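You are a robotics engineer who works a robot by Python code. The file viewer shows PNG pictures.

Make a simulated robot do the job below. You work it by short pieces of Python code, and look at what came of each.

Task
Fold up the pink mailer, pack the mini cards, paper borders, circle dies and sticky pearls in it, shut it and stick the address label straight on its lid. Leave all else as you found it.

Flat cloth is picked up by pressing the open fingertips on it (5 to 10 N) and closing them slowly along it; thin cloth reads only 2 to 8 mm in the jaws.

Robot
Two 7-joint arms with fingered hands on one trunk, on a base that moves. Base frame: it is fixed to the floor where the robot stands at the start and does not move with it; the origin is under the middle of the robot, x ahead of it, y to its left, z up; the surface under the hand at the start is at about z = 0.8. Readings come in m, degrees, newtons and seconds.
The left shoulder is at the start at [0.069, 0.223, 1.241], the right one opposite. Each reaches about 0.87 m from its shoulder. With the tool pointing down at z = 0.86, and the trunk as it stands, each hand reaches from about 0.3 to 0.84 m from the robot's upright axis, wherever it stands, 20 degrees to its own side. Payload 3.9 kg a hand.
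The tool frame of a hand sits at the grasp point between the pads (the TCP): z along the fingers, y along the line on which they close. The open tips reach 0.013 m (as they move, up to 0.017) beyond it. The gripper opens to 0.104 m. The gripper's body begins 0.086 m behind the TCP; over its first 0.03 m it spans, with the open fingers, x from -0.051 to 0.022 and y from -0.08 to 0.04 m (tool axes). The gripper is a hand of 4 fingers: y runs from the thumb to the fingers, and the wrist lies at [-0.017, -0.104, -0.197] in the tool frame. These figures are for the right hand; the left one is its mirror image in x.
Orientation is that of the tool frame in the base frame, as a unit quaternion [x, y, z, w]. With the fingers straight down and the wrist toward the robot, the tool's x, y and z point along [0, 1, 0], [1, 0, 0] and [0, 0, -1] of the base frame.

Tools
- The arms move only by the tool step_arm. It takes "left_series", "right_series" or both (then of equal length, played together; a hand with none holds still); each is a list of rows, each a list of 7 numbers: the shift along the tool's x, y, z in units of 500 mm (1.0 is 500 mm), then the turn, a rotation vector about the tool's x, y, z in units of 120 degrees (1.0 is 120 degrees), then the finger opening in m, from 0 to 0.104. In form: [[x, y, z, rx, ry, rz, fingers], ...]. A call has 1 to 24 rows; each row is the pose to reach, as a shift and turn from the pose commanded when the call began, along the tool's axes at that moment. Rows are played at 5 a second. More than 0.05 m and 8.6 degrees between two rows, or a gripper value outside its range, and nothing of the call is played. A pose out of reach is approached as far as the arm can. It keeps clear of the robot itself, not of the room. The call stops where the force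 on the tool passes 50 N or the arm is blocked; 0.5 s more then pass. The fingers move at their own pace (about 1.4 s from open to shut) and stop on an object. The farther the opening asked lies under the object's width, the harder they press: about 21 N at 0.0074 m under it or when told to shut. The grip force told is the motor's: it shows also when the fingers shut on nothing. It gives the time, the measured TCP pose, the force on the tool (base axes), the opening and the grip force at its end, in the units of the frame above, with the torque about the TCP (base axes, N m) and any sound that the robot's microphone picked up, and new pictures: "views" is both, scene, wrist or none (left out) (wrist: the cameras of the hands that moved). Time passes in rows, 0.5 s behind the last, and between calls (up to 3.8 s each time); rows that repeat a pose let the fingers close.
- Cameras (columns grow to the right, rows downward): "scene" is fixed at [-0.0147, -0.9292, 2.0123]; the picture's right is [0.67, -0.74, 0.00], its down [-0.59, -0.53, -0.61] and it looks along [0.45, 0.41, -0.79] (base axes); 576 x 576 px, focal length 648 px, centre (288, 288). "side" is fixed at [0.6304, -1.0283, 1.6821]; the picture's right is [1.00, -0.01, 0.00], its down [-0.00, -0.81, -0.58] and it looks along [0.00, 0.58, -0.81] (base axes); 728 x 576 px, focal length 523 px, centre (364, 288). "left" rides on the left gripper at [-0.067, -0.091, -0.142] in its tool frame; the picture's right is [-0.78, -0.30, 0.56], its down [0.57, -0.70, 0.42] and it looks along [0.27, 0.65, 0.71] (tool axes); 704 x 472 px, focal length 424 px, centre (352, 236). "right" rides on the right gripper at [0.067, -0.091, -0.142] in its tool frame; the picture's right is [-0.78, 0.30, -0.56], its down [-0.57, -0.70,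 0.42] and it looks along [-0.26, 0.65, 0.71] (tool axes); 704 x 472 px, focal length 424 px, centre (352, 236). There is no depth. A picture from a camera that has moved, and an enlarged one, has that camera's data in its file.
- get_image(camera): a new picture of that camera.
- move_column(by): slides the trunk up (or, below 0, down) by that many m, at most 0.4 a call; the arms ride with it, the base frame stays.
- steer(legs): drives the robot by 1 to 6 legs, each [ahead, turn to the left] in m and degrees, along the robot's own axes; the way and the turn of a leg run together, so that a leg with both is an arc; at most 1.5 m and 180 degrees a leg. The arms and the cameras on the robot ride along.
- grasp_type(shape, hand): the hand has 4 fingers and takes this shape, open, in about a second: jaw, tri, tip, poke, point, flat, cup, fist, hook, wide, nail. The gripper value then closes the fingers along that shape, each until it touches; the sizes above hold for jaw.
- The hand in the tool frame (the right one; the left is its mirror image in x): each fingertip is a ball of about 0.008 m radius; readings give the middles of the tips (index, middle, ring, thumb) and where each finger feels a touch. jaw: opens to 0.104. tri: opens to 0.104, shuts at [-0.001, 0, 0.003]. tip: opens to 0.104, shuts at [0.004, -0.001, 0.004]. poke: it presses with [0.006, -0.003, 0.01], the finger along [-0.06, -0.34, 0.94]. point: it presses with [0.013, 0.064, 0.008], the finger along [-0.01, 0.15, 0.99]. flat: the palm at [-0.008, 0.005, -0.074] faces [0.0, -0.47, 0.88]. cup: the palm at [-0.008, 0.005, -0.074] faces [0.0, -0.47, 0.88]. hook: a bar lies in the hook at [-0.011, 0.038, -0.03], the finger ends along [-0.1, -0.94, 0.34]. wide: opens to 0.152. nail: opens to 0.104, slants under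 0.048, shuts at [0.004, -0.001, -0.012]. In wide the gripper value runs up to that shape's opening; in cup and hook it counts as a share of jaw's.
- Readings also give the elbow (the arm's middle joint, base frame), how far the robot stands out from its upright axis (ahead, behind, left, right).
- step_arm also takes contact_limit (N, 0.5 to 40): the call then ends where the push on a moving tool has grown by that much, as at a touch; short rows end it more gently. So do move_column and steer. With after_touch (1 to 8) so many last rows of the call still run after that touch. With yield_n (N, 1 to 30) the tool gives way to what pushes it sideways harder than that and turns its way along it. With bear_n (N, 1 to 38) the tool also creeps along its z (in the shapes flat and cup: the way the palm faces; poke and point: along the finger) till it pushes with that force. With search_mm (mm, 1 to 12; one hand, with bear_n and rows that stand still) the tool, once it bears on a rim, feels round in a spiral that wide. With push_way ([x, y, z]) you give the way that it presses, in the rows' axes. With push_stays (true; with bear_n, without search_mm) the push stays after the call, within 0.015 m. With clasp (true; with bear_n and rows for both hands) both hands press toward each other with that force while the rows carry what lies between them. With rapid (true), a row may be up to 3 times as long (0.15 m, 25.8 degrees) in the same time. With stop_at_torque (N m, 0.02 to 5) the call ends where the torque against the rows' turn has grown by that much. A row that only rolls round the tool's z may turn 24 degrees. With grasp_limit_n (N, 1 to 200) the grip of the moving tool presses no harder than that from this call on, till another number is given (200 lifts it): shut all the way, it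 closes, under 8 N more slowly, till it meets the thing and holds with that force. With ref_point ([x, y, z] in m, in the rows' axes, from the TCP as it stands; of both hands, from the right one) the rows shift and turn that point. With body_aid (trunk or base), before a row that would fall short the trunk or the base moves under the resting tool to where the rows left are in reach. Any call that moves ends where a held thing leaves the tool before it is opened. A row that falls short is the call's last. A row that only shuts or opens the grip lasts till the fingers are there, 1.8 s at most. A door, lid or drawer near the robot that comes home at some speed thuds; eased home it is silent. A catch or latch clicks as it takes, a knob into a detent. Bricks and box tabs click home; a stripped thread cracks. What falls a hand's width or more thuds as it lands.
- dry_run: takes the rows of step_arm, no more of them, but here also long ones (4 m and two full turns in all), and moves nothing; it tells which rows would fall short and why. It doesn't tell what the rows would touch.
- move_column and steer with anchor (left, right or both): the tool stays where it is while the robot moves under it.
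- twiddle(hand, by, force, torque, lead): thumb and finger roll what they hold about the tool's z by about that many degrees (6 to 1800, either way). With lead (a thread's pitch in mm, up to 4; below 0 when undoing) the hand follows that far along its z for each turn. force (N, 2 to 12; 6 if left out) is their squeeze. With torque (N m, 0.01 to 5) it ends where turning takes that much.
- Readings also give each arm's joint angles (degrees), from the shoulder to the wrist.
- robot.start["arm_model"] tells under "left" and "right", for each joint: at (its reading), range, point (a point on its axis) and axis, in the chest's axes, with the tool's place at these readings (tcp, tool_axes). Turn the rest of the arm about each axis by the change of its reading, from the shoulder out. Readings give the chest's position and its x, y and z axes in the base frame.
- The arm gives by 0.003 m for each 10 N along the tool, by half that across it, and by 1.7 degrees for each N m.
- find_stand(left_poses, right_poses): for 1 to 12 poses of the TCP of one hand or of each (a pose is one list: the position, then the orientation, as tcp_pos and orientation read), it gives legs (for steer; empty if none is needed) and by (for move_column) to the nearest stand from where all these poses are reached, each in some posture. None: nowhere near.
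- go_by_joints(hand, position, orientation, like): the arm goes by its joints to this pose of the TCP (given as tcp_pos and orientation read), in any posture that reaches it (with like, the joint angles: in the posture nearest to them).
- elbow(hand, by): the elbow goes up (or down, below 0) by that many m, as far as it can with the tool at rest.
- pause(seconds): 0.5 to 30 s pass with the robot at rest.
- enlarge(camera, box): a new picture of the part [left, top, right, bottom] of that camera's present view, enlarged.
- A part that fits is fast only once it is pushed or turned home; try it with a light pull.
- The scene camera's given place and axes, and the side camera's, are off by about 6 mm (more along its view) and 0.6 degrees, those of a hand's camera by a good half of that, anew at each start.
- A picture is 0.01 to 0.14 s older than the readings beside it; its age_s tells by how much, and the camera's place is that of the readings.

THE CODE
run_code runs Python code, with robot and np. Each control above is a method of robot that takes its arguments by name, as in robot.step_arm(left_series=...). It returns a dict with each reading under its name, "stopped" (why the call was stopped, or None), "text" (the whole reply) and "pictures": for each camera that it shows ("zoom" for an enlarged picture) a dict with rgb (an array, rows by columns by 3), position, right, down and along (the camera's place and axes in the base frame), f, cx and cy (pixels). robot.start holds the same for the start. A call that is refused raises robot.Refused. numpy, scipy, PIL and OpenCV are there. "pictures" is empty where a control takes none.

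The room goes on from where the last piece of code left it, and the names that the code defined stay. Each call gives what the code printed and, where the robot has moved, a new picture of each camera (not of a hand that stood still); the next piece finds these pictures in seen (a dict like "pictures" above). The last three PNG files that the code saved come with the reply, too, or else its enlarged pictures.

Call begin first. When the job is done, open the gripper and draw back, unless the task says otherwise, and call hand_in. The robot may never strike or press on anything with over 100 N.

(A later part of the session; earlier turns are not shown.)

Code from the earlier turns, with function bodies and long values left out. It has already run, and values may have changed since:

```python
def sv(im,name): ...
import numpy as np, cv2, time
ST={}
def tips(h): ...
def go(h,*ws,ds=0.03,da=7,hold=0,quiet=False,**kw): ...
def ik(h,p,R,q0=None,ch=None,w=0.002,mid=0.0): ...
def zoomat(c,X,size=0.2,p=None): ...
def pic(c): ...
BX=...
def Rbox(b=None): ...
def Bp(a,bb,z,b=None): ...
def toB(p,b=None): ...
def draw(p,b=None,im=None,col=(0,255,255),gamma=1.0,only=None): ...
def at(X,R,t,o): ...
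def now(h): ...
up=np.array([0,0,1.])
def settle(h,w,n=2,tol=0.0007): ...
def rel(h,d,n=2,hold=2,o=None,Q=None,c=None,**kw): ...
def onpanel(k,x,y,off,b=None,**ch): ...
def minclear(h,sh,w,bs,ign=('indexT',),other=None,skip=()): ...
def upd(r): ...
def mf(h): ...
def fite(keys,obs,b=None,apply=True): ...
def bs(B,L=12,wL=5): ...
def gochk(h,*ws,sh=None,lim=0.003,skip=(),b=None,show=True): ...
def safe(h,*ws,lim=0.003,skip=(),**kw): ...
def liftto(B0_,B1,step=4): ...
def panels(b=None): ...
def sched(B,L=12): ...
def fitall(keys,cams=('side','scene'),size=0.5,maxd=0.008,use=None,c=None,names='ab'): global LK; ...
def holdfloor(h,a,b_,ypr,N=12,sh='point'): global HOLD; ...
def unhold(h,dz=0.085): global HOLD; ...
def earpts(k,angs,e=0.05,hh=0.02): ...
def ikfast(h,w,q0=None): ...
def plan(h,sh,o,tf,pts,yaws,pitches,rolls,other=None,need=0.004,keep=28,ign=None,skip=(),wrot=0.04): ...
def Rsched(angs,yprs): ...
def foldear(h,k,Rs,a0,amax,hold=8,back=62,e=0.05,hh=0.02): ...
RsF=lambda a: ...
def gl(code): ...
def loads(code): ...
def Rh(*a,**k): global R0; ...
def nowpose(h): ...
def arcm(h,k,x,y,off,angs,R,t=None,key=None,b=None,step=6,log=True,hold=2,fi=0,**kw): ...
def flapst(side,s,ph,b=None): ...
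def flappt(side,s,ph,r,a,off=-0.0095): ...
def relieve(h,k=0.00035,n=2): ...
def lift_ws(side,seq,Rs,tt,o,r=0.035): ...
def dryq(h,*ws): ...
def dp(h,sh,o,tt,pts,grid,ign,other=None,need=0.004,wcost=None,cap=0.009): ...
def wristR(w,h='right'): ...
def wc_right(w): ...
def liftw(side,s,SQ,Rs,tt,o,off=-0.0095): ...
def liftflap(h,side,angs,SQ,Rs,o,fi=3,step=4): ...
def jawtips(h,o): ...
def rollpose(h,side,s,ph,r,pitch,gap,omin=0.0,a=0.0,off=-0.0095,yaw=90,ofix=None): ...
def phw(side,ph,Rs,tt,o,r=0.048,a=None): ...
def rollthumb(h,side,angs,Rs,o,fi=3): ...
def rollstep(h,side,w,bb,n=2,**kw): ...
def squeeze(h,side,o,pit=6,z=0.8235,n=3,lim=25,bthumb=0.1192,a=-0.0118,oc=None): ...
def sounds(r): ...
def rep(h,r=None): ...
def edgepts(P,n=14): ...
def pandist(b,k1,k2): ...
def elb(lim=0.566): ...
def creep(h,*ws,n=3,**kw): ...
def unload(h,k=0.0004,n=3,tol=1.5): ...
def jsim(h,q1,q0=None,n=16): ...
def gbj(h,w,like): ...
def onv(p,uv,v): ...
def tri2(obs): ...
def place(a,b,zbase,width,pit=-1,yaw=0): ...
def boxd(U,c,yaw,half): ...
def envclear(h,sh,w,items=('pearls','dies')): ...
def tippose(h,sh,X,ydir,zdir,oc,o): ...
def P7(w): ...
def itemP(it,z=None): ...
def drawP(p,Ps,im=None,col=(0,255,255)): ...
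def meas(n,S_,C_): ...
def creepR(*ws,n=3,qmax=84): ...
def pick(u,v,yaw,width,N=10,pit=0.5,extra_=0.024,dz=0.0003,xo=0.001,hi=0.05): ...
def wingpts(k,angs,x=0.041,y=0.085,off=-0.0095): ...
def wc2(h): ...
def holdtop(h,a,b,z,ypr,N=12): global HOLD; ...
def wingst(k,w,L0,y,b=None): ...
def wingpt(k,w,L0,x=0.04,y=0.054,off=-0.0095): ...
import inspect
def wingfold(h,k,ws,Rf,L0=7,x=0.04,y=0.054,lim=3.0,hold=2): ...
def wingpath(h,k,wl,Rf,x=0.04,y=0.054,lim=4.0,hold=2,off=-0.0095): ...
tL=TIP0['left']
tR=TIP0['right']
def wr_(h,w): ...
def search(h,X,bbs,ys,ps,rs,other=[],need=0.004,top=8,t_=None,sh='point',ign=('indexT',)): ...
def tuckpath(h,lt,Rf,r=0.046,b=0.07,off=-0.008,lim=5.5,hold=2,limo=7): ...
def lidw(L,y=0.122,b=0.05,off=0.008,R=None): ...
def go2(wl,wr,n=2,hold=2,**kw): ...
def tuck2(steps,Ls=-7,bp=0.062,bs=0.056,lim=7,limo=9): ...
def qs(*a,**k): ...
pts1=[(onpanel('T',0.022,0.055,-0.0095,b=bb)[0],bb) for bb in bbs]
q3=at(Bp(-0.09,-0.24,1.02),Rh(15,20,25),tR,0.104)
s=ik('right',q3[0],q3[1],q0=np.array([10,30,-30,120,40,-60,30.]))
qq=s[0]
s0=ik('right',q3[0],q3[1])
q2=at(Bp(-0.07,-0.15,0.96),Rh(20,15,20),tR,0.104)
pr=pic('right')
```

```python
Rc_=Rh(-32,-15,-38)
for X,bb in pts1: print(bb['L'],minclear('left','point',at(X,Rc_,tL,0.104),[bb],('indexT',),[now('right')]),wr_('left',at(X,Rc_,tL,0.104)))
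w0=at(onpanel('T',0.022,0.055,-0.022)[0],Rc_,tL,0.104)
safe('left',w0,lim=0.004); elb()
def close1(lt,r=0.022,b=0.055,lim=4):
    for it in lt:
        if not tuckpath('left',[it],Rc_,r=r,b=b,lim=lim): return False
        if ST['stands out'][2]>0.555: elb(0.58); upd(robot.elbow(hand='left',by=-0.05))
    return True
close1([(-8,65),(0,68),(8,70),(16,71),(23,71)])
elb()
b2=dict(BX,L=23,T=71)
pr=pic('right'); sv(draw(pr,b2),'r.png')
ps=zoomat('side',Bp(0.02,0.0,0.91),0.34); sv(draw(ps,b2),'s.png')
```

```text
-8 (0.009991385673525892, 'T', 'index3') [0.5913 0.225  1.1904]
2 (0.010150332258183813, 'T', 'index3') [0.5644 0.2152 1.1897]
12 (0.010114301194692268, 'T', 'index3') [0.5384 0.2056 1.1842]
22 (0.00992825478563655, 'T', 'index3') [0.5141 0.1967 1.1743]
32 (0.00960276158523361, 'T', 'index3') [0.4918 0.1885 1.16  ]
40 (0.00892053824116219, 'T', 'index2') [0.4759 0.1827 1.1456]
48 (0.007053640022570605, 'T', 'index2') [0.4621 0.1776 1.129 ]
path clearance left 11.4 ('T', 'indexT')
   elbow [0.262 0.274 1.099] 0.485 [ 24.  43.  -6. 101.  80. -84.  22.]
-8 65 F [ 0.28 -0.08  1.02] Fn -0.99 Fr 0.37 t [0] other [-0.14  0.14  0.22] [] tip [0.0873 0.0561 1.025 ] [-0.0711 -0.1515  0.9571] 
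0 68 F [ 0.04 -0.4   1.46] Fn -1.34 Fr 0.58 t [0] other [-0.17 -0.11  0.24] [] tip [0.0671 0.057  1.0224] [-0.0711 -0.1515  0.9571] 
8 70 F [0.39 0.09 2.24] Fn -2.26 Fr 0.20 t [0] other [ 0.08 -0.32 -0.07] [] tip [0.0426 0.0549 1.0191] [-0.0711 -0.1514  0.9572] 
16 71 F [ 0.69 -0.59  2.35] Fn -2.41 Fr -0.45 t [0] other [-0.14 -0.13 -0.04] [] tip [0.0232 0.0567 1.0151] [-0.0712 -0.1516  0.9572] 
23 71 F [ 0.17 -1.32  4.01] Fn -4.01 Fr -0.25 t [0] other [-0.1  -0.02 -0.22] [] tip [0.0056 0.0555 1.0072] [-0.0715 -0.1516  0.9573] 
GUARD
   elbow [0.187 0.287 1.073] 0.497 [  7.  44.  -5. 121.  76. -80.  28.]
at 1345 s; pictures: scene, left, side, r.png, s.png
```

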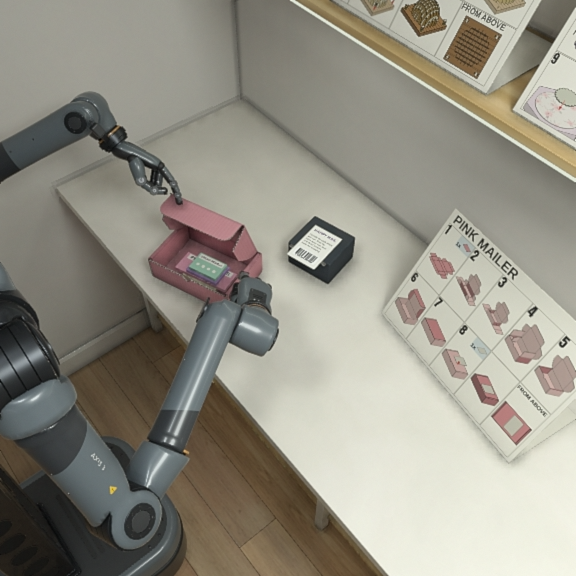

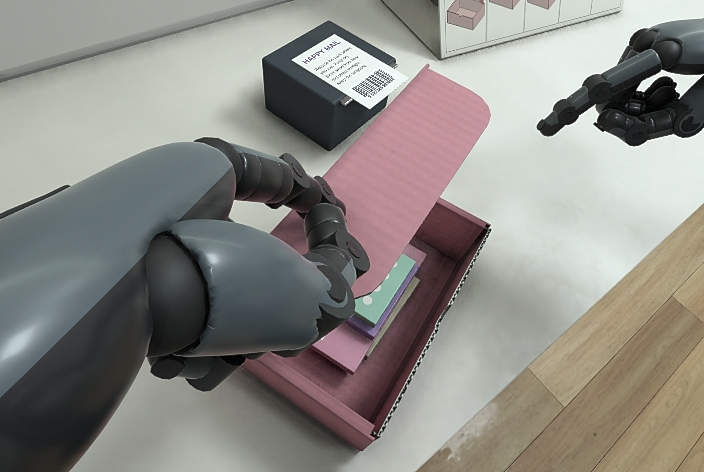

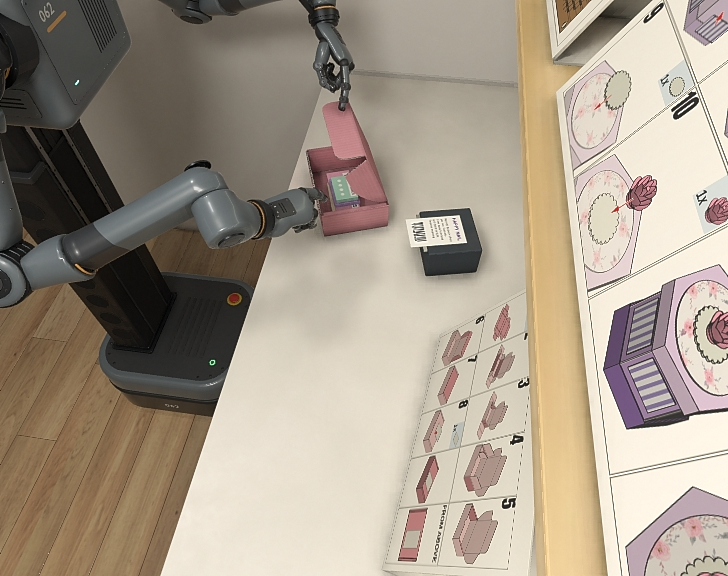

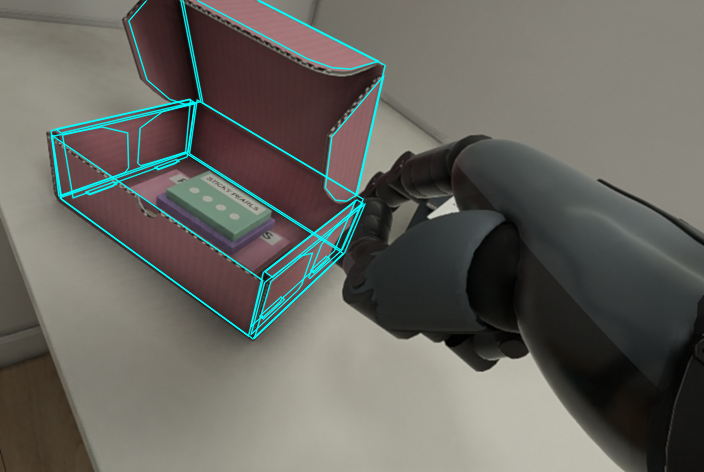

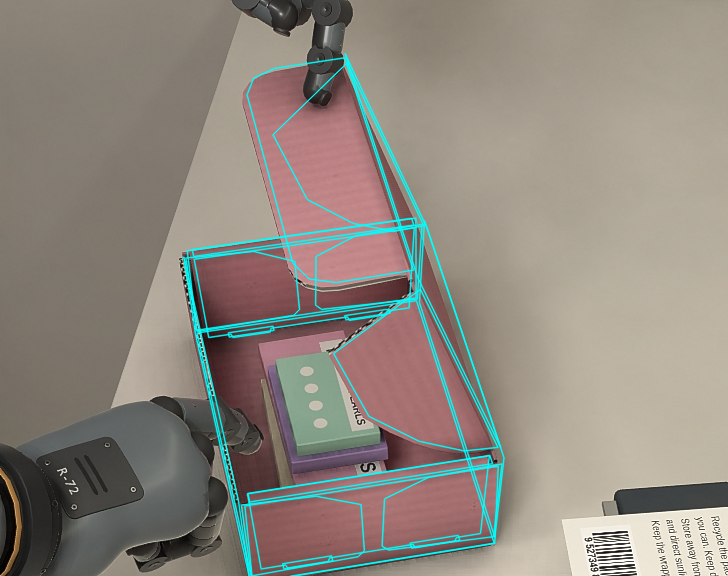

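```python
r=upd(robot.pause(seconds=2)); print(mf('left'),toB(tips('left')[0]))
p1=zoomat('right',Bp(0.055,-0.1,0.872),0.09); sv(p1['rgb'],'r1.png')
p2=zoomat('right',Bp(0.055,0.1,0.872),0.13); sv(p2['rgb'],'r2.png')
p3=zoomat('side',Bp(0.055,-0.1,0.872),0.12); sv(p3['rgb'],'s1.png')
```

```text
[-0.65 -0.59  4.45] [0.006  0.0558 1.0076]
at 1347 s; pictures: scene, left, side, r1.png, r2.png, s1.png
```

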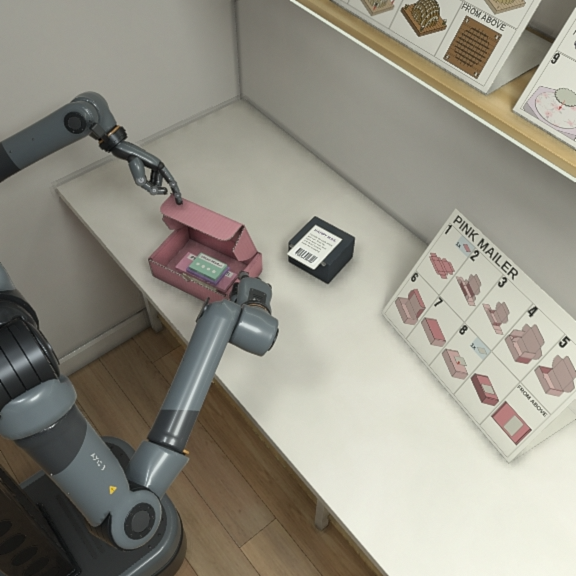

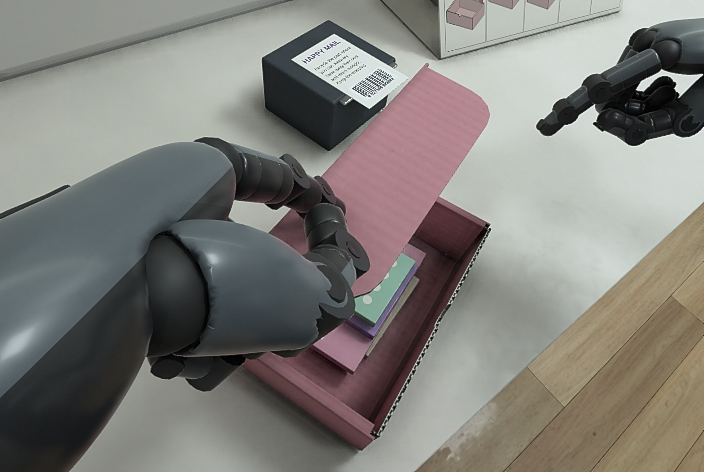

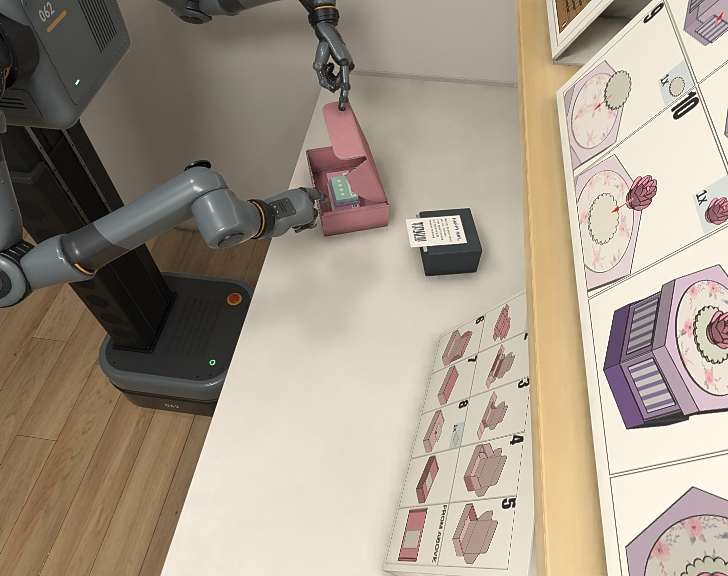

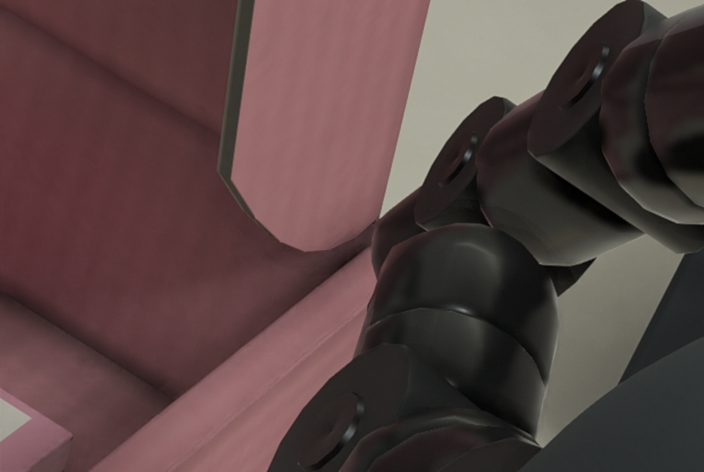

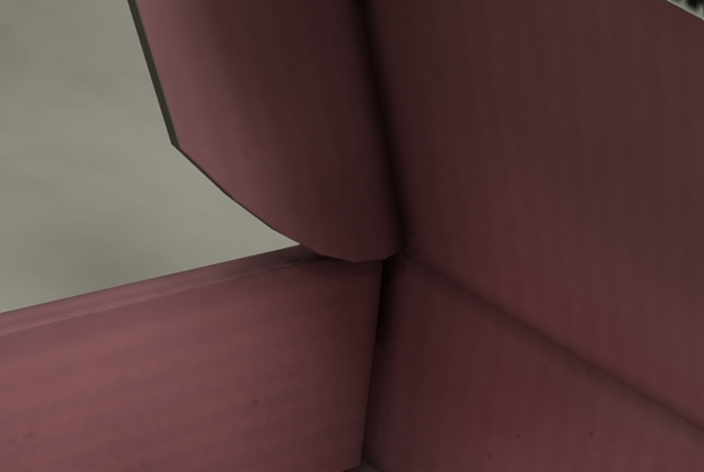

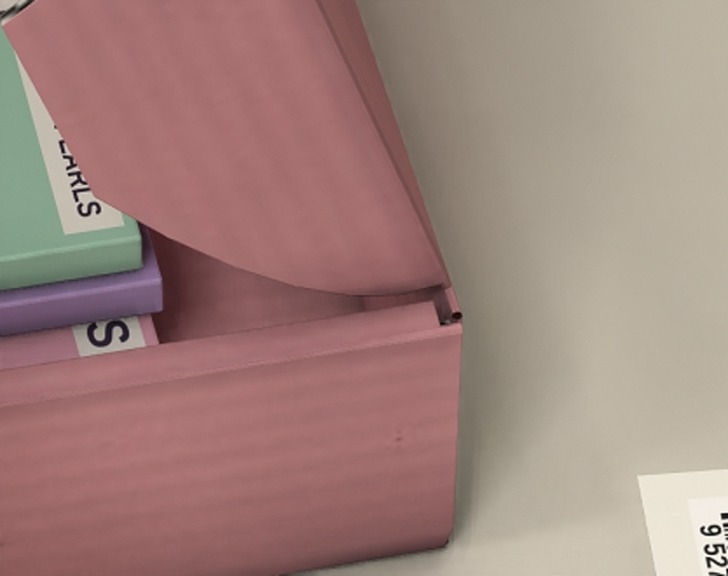

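```python
BX['B']=89.5
Rc_=Rh(-32,-13,-34)
close1([(24,71),(31,71),(38,72),(45,72),(52,72)],lim=6)
elb()
b2=dict(BX,L=52,T=72)
pr=pic('right'); sv(draw(pr,b2),'r.png')
ps=zoomat('side',Bp(0.0,0.0,0.89),0.3); sv(draw(ps,b2),'s.png')
```

```text
24 71 F [-0.07  0.33  3.2 ] Fn -3.20 Fr -0.18 t [0] other [-0.13 -0.04  0.06] [] tip [-0.0068  0.0572  1.0011] [-0.0713 -0.1514  0.9573] 
31 71 F [ 0.05 -0.56  2.7 ] Fn -2.64 Fr -0.58 t [0] other [-0.34 -0.21 -0.42] [] tip [-0.0228  0.0554  0.9908] [-0.0713 -0.1516  0.9572] 
38 72 F [-1.26 -1.23  3.89] Fn -4.09 Fr -0.11 t [0] other [-0.24  0.12 -0.57] [] tip [-0.0383  0.0568  0.9771] [-0.0715 -0.1516  0.9573] 
45 72 F [-1.21 -0.34  3.07] Fn -3.29 Fr -0.29 t [0] other [-0.14 -0.19  0.29] [] tip [-0.0498  0.0565  0.9641] [-0.0713 -0.1515  0.9573] 
52 72 F [-0.97 -0.41  2.69] Fn -2.78 Fr -0.67 t [0] other [ 0.14 -0.16 -0.14] [] tip [-0.0606  0.0569  0.9486] [-0.0714 -0.1515  0.9573] 
   elbow [0.114 0.282 1.058] 0.496 [ -7.  43. -10. 132.  63. -72.  29.]
at 1353 s; pictures: scene, left, side, r.png, s.png
```

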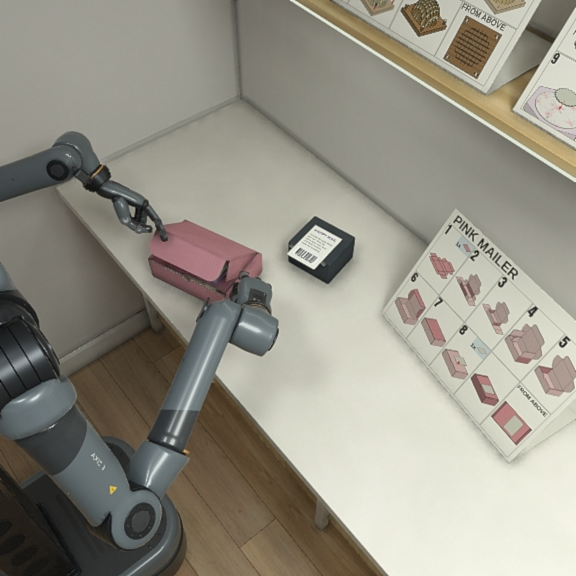

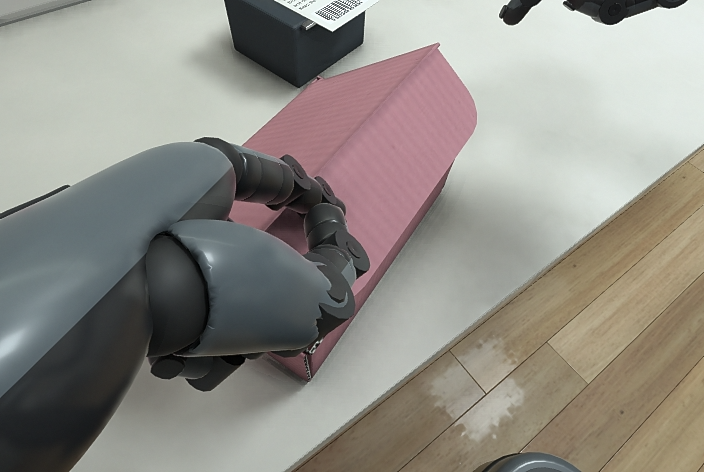

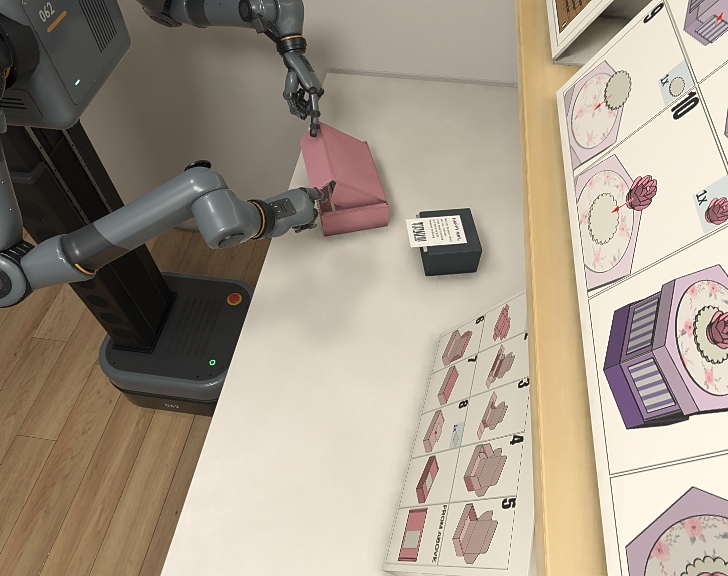

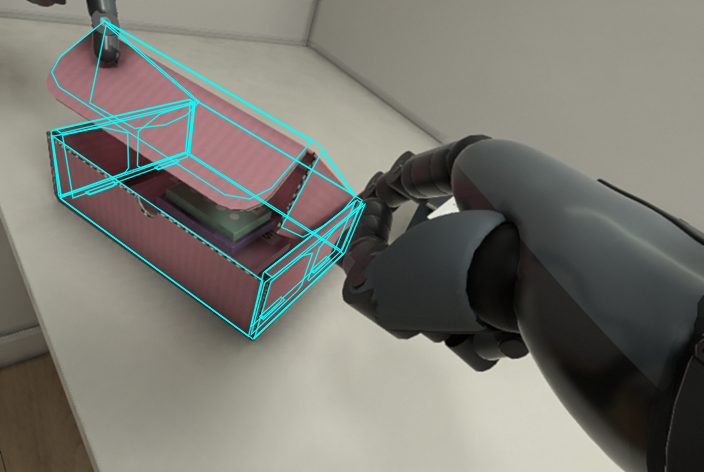

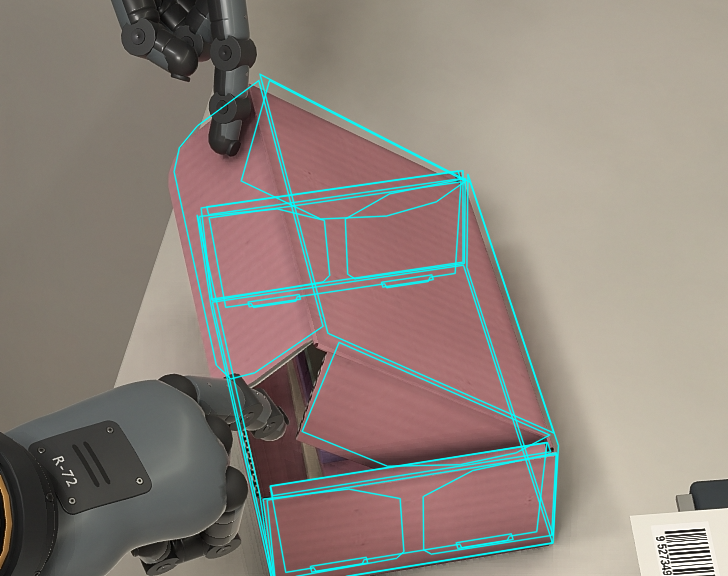

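```python
ps=zoomat('side',Bp(0.0,-0.02,0.88),0.24); sv(ps['rgb'],'s.png')
pr=zoomat('right',Bp(-0.03,-0.02,0.89),0.24); sv(pr['rgb'],'r.png')
pc=zoomat('scene',Bp(-0.01,0.0,0.89),0.3); sv(pc['rgb'],'c.png')
```

```text
at 1353 s; pictures: s.png, r.png, c.png
```

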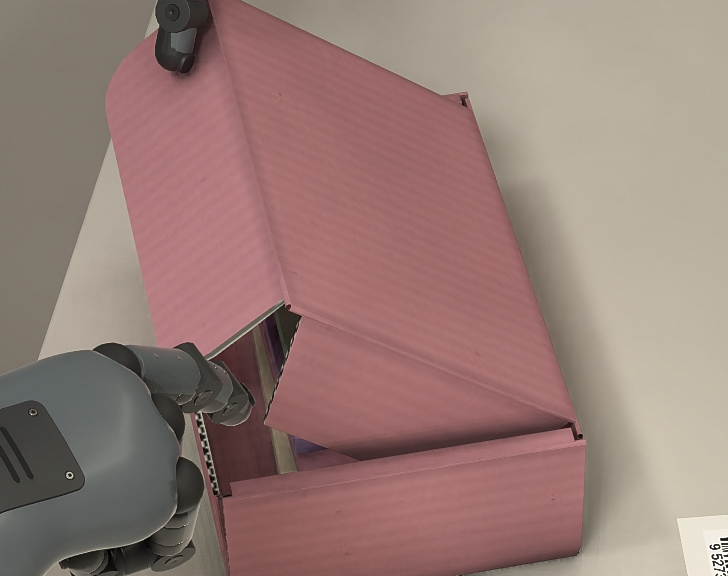

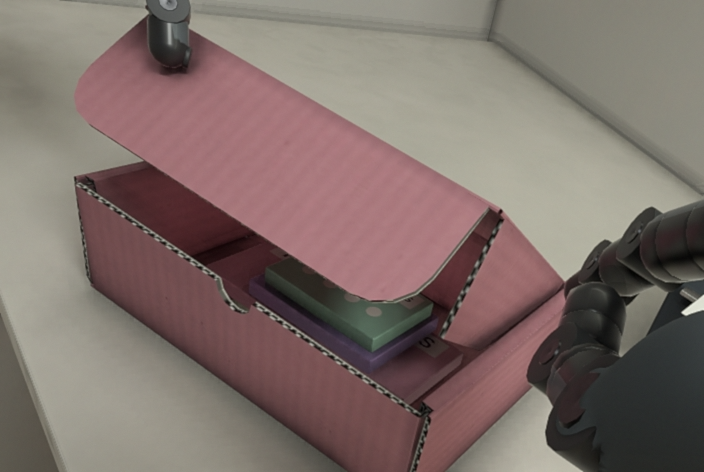

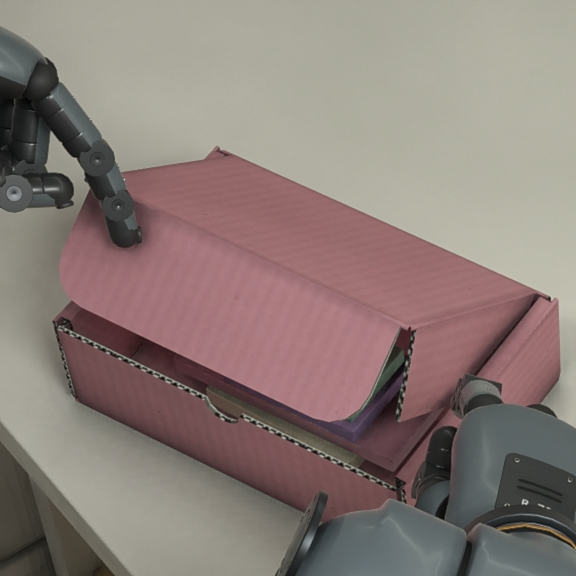

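```python
obs=[(ps,'sR',3,(581,552)),(ps,'sR',2,(585,441)),(ps,'sR',1,(222,500)),(ps,'sL',2,(468,93)),(ps,'B',1,(579,436)),(ps,'L',1,(288,306)),(ps,'wR',4,(265,423)),(ps,'T',(3,4),(130,235)),(ps,'F',(1,2),(208,460)),
     (pc,'sR',3,(559,371)),(pc,'sR',2,(557,301)),(pc,'sL',2,(217,147)),(pc,'sL',1,(54,322)),(pc,'L',1,(412,328)),(pc,'wR',4,(400,421)),(pc,'T',(3,4),(220,374)),(pc,'F',(1,2),(150,371)),(pc,'F',(1,2),(330,455)),
     (pr,'L',1,(499,210)),(pr,'T',(3,4),(220,210)),(pr,'F',(1,2),(150,232)),(pr,'F',(1,2),(350,368)),(pr,'sR',1,(432,410)),(pr,'sL',1,(76,178))]
b3=fite(['u','v','yaw','B','F','L','T'],obs,b=dict(BX,L=53,T=72),apply=False)
sv(draw(ps,b3),'s.png'); sv(draw(pr,b3),'r.png'); sv(draw(pc,b3),'c.png')
P=panels(b3)
print('hinge',toB(P['L']['o'],b3),'crease',toB(P['T']['o'],b3),'tip',toB(P['T']['P'][3],b3),'F top',toB(P['F']['P'][1],b3))
d=tips('left')[0]-P['T']['o']; print(d@P['T']['d'],d@P['T']['w'],d@P['T']['n'])
```

```text
{'u': 0.5998, 'v': -0.0451, 'yaw': 20.583, 'B': 91.2788, 'F': 88.7519, 'L': 52.1227, 'T': 72.2732} res mm [-0.1 -0.   0.3  0.5  2.   0.3 -1.  -0.8  1.3 -1.6  0.6 -1.1 -0.6  0.5 -0.1 -1.   0.4  3.3 -0.2 -0.6 -1.2 -0.  -0.3 -1.2 -1.9 -0.5 -0.6  1.1  0.5  0.2  1.3
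  0.5 -0.1 -0.2 -0.2 -0.2  0.4  3.2  1.4 -0.7]
hinge [0.0713 0.     0.8683] crease [-0.0417  0.      0.9512] tip [-0.0897 -0.072   0.9168] F top [-0.0746 -0.105   0.8659]
0.01548954774585664 0.05761041903498955 -0.007935613009000983
at 1353 s; pictures: s.png, r.png, c.png
```

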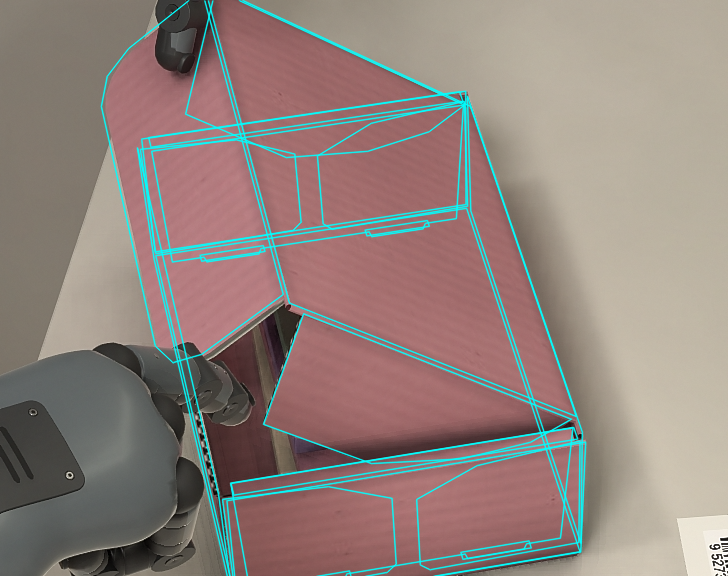

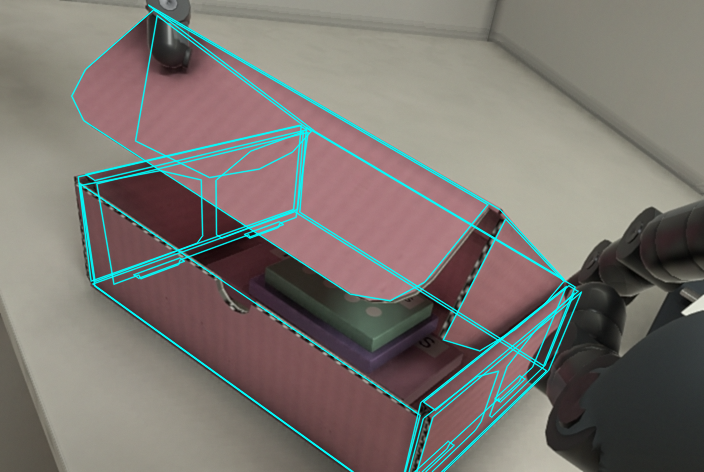

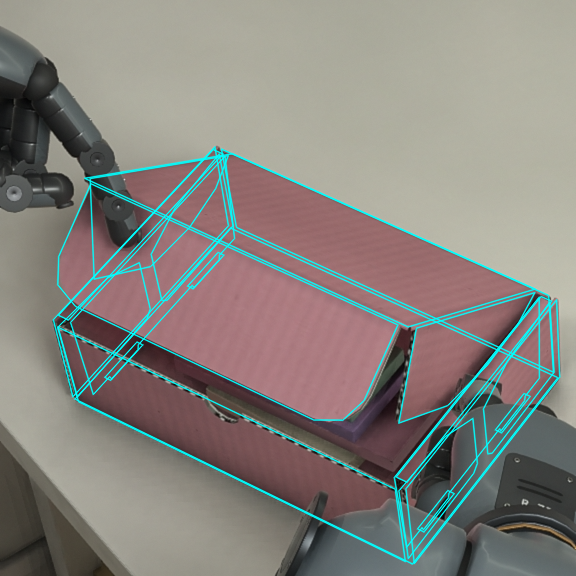

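```python
BX.update(b3); a_=Rbox()[:,0]; b_=Rbox()[:,1]
LT2=[(52,73,91.3),(55,82,90),(59,92,89),(63,99,88),(68,99,88),(76,99,88)]
bbs=[dict(BX,L=L,T=T_,B=B) for L,T_,B in LT2]
XsC=[onpanel('T',0.033,0.0,-0.0095,b=bb)[0] for bb in bbs]
for X,bb in zip(XsC,bbs): P=panels(bb); print(bb['L'],bb['T'],toB(X),'tip',toB(P['T']['P'][3]))
r2=qs('right',XsC,bbs,(0,10,20,30,40),(10,20,30,40),(0,10,20,30),need=0.006)
for x in r2[:10]:
    w=at(XsC[0],Rh(*x[2]),tR,0.104); print(x,minclear('right','point',w,[BX],('indexT',),[now('left')],skip=('T',)))
```

```text
52 73 [-0.0739  0.      0.9395] tip [-0.0892 -0.072   0.9165]
55 82 [-0.0722  0.      0.9303] tip [-0.083  -0.072   0.9048]
59 92 [-0.0705  0.      0.9178] tip [-0.0753 -0.072   0.8906]
63 99 [-0.0686  0.      0.9074] tip [-0.0686 -0.072   0.8797]
68 99 [-0.0716  0.      0.8948] tip [-0.0691 -0.072   0.8672]
76 99 [-0.074   0.      0.8742] tip [-0.0677 -0.072   0.8473]
(0.0, 8.7, (20, 30, 0), ('F', 'index3'), array([ 0.3651, -0.2528,  0.9601]), array([ 0.47,  0.17, -0.87])) (0.0330529263274077, 'L', 'index2')
(0.0, 8.5, (20, 20, 0), ('T', 'index2'), array([ 0.3793, -0.2407,  1.0012]), array([ 0.32,  0.12, -0.94])) (0.03086727047933554, 'L', 'index2')
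(0.0, 8.5, (30, 30, 0), ('F', 'index3'), array([ 0.3992, -0.2788,  0.9601]), array([ 0.43,  0.25, -0.87])) (0.032202022527175814, 'L', 'index2')
(0.0, 8.4, (20, 30, 10), ('F', 'index3'), array([ 0.3746, -0.2638,  0.9535]), array([ 0.42,  0.31, -0.85])) (0.032274943898741526, 'L', 'index2')
(0.0, 8.4, (40, 30, 0), ('F', 'index3'), array([ 0.4373, -0.2984,  0.9601]), array([ 0.38,  0.32, -0.87])) (0.03109731504462794, 'L', 'index2')
(0.0, 8.3, (30, 30, 10), ('F', 'index3'), array([ 0.4104, -0.2879,  0.9535]), array([ 0.36,  0.38, -0.85])) (0.031068587836524546, 'L', 'index2')
(0.0, 8.1, (20, 30, 20), ('F', 'index3'), array([ 0.3831, -0.2737,  0.9445]), array([ 0.37,  0.45, -0.81])) (0.03152503263641137, 'L', 'index2')
(0.0, 7.9, (10, 20, 20), ('T', 'index2'), array([ 0.3733, -0.2476,  0.9831]), array([ 0.28,  0.38, -0.88])) (0.030408466571717252, 'L', 'index2')
(0.0, 7.9, (30, 40, 0), ('F', 'index3'), array([ 0.3921, -0.2874,  0.9165]), array([ 0.56,  0.32, -0.77])) (0.03401003286065971, 'L', 'index2')
(0.0, 7.8, (20, 30, 30), ('F', 'index3'), array([ 0.3904, -0.2823,  0.9334]), array([ 0.32,  0.58, -0.75])) (0.03084525430935839, 'L', 'index2')
at 1353 s; pictures: none, as the robot has not moved
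```

```python
Rt_=Rh(25,28,8)
t1=at(Bp(-0.115,-0.08,0.97),Rh(23,22,12),tR,0.104)
t2=at(onpanel('T',0.033,0.0,-0.03)[0],Rt_,tR,0.104)
print(dryq('right',t1,t2))
gochk('right',t1,t2,lim=0.005)
creepR(t1,t2,n=2)
settle('right',at(onpanel('T',0.033,0.0,-0.014)[0],Rt_,tR,0.104))
tuckpath('right',[(52.1,72.3),(52.3,76),(52.5,78.5)],Rt_,r=0.033,b=0.0)
n_=panels()['T']['n']
for i in range(3):
    rel('left',-0.004*n_,n=2,hold=3); print(mf('left'),mf('right'),toB(tips('right')[0]))
```

```text
(True, 'dry right every row is in reach')
path clearance right 20.1 ('T', 'indexT')
[ -8.  32. -18. 129.  51. -55.  -5.]
[-16.  30. -23. 135.  40. -49.  -7.]
[-14.  25. -30. 132.  31. -45.  -7.]
[-14.  19. -36. 128.  25. -41.  -9.]
52.1 72.3 F [-0.3  -0.27  0.6 ] Fn -0.66 Fr -0.10 t [0] other [-0.87 -0.44  0.69] [0] tip [-0.0741 -0.0023  0.9373] [-0.0592  0.058   0.9492] 
52.3 76 F [-1.32 -0.7   1.61] Fn -2.08 Fr -0.01 t [0] other [-0.5  -0.42 -0.22] [] tip [-0.0738 -0.0002  0.9347] [-0.0587  0.0594  0.9493] 
52.5 78.5 F [-1.3   0.42  1.58] Fn -2.04 Fr -0.10 t [0] other [-0.24  0.44 -0.19] [] tip [-0.0721  0.001   0.9328] [-0.0598  0.0585  0.949 ] 
[-0.04  0.14  0.14] [-1.29  0.9   1.36] [-0.0719  0.0006  0.9327]
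[ 0.04 -0.29  0.26] [-1.13  0.6   1.49] [-0.0735  0.001   0.9323]
[0.17 0.15 0.34] [-1.   -0.24  1.11] [-0.0717  0.0009  0.9334]
at 1364 s; pictures: scene, right, left, side
```

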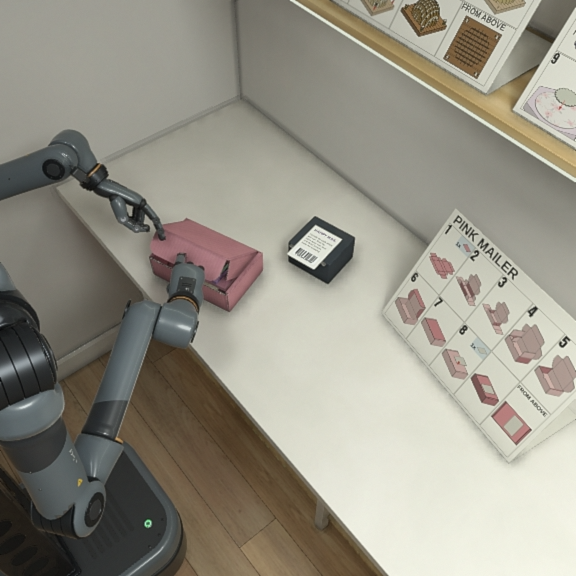

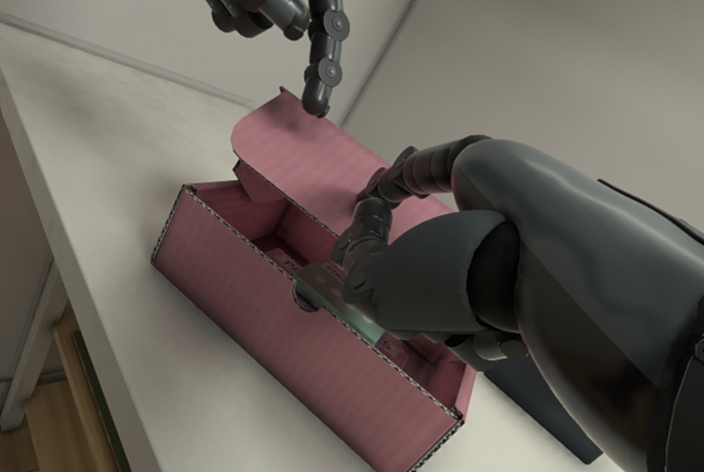

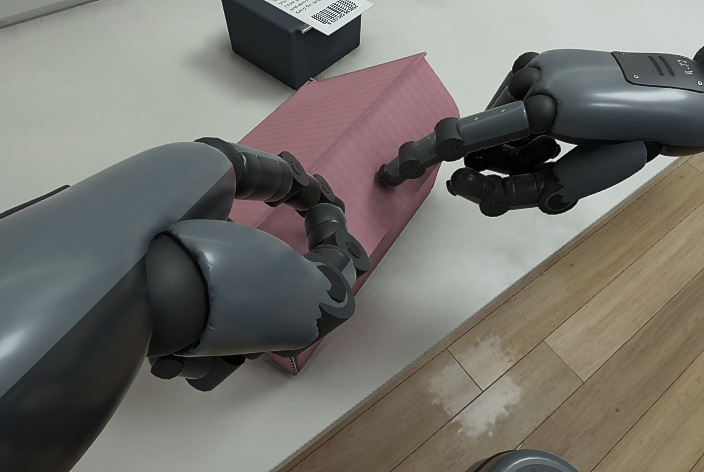

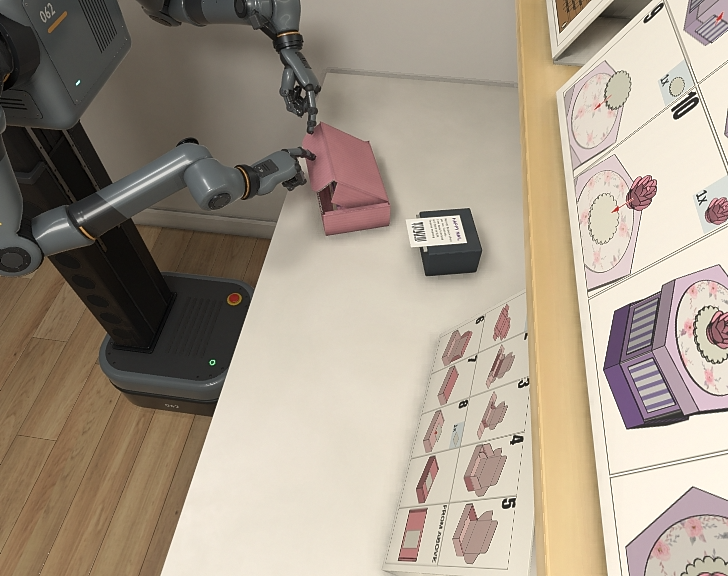

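```python
Rhl=Rh(-42,5,-33)
l1=at(Bp(-0.055,0.125,0.965),Rh(-36,-8,-34),tL,0.104)
l2=at(Bp(0.0,0.122,0.905),Rhl,tL,0.104)
print(dryq('left',l1,l2))
gochk('left',l1,l2,lim=0.005,b=dict(BX,T=76))
creep('left',l1,l2,n=2)
pl=pic('left'); pr=pic('right')
ps=zoomat('side',Bp(0.0,0.0,0.88),0.27)
b2=dict(BX,T=76,L=53)
sv(draw(ps,b2),'s.png'); sv(draw(pl,b2),'l.png'); sv(draw(pr,b2),'r.png')
```

```text
(True, 'dry left every row is in reach')
path clearance left 11.2 ('T', 'indexT')
   elbow [0.088 0.293 1.072] 0.505 [-13.  45.  -3. 134.  68. -72.  23.]
   elbow [0.067 0.296 1.08 ] 0.507 [-18.  45.   4. 133.  74. -71.  16.]
   elbow [0.07  0.283 1.064] 0.494 [-17.  42.   1. 126.  73. -65.   8.]
   elbow [0.08  0.268 1.051] 0.478 [-14.  39.  -1. 118.  73. -59.  -2.]
at 1367 s; pictures: scene, right, left, side, s.png, l.png, r.png
```

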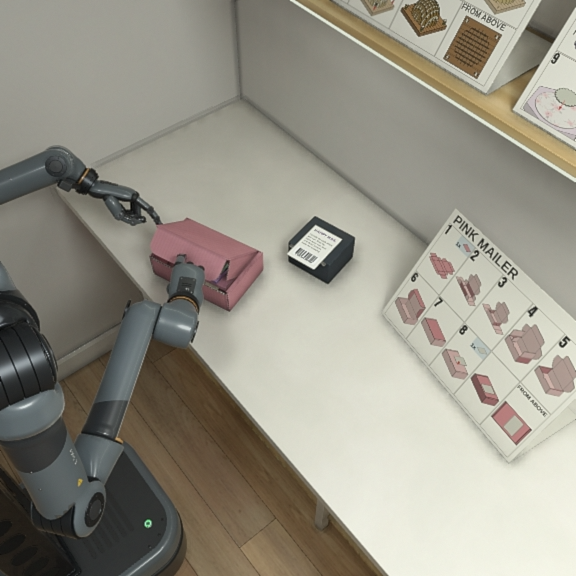

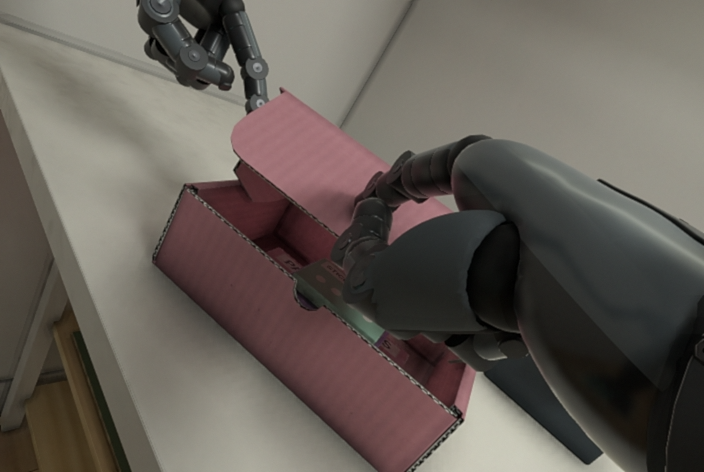

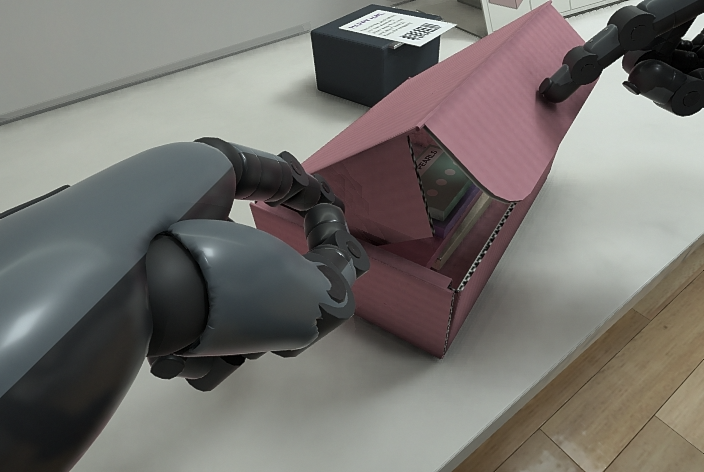

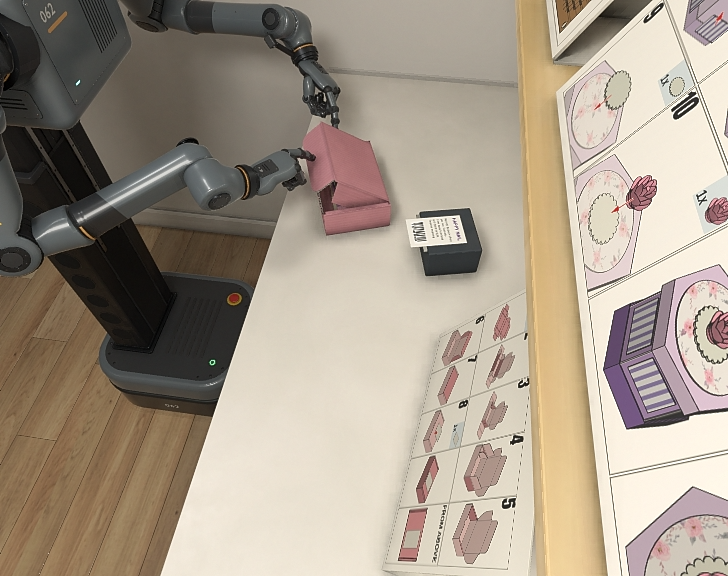

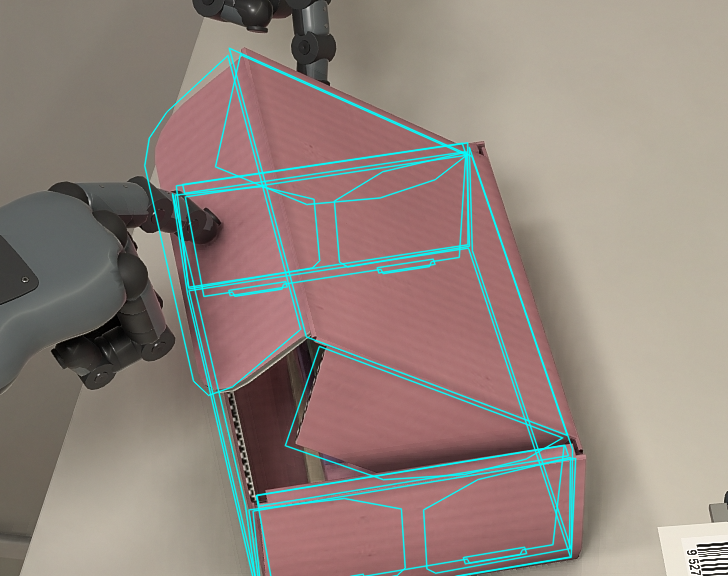

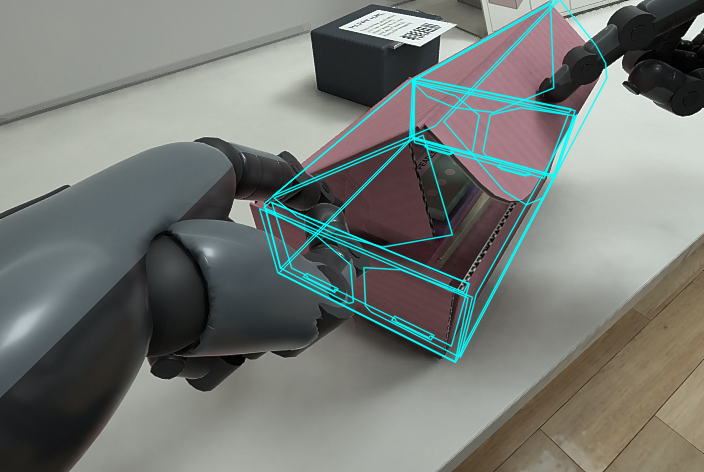

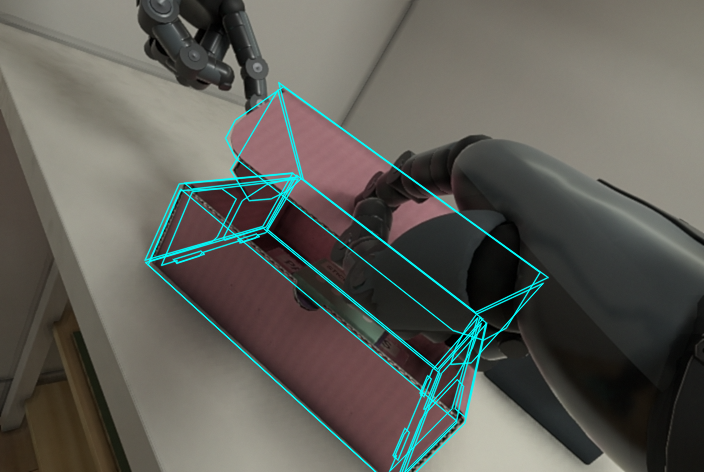

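```python
obs=[(ps,'sR',3,(582,555)),(ps,'sR',2,(585,455)),(ps,'sL',2,(484,142)),(ps,'L',1,(313,336)),(ps,'L',2,(243,49)),(ps,'wR',4,(296,443)),(ps,'F',(1,2),(242,450)),(ps,'B',1,(578,451)),
     (pl,'sL',0,(442,358)),(pl,'sL',1,(455,292)),(pl,'sL',2,(251,203)),(pl,'L',2,(421,126)),(pl,'wL',4,(432,238)),(pl,'F',(1,2),(490,242)),
     (pr,'sL',0,(153,262)),(pr,'sL',1,(184,185)),(pr,'sR',1,(464,419)),(pr,'L',2,(283,88)),(pr,'F',(1,2),(250,238)),(pr,'F',(1,2),(400,368)),(pr,'T',(3,4),(300,209))]
b3=fite(['u','v','yaw','B','F','L','T'],obs,b=b2,apply=False)
BX.update(b3); a_=Rbox()[:,0]; b_=Rbox()[:,1]
P=panels(); d=tips('right')[0]-P['T']['o']; print('right tip on T',d@P['T']['d'],d@P['T']['w'],d@P['T']['n'])
Xh=Bp(0.0,0.1085,0.8688+0.008)
w=at(Xh+0.012*up,Rhl,tL,0.104)
print(minclear('left','point',w,[BX],(),[now('right')]))
go('left',w,quiet=True,hold=1); settle('left',w)
print(toB(tips('left')[0]))
sv(draw(pic('left')),'l.png')
```

```text
{'u': 0.6051, 'v': -0.043, 'yaw': 19.612, 'B': 90.6937, 'F': 88.9952, 'L': 54.6016, 'T': 75.248} res mm [-1.   1.2 -0.1  1.7 -0.3  0.1  0.5  0.9  0.3 -0.1 -0.3  1.4 -0.7  2.4 -0.6  0.6  0.1 -1.   0.8  1.   0.8 -0.3  0.6  3.1 -2.1  0.4 -0.3 -4.2  1.7 -2.1 -0.2
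 -1.  -0.7 -1.1  0.7 -0.3  0. ]
right tip on T 0.03573345621442462 -0.0012178122528217897 -0.010988602003622977
(0.004914328958808386, 'wL', 'indexT')
[0.0001 0.1091 0.886 ]
at 1369 s; pictures: scene, left, side, l.png
```

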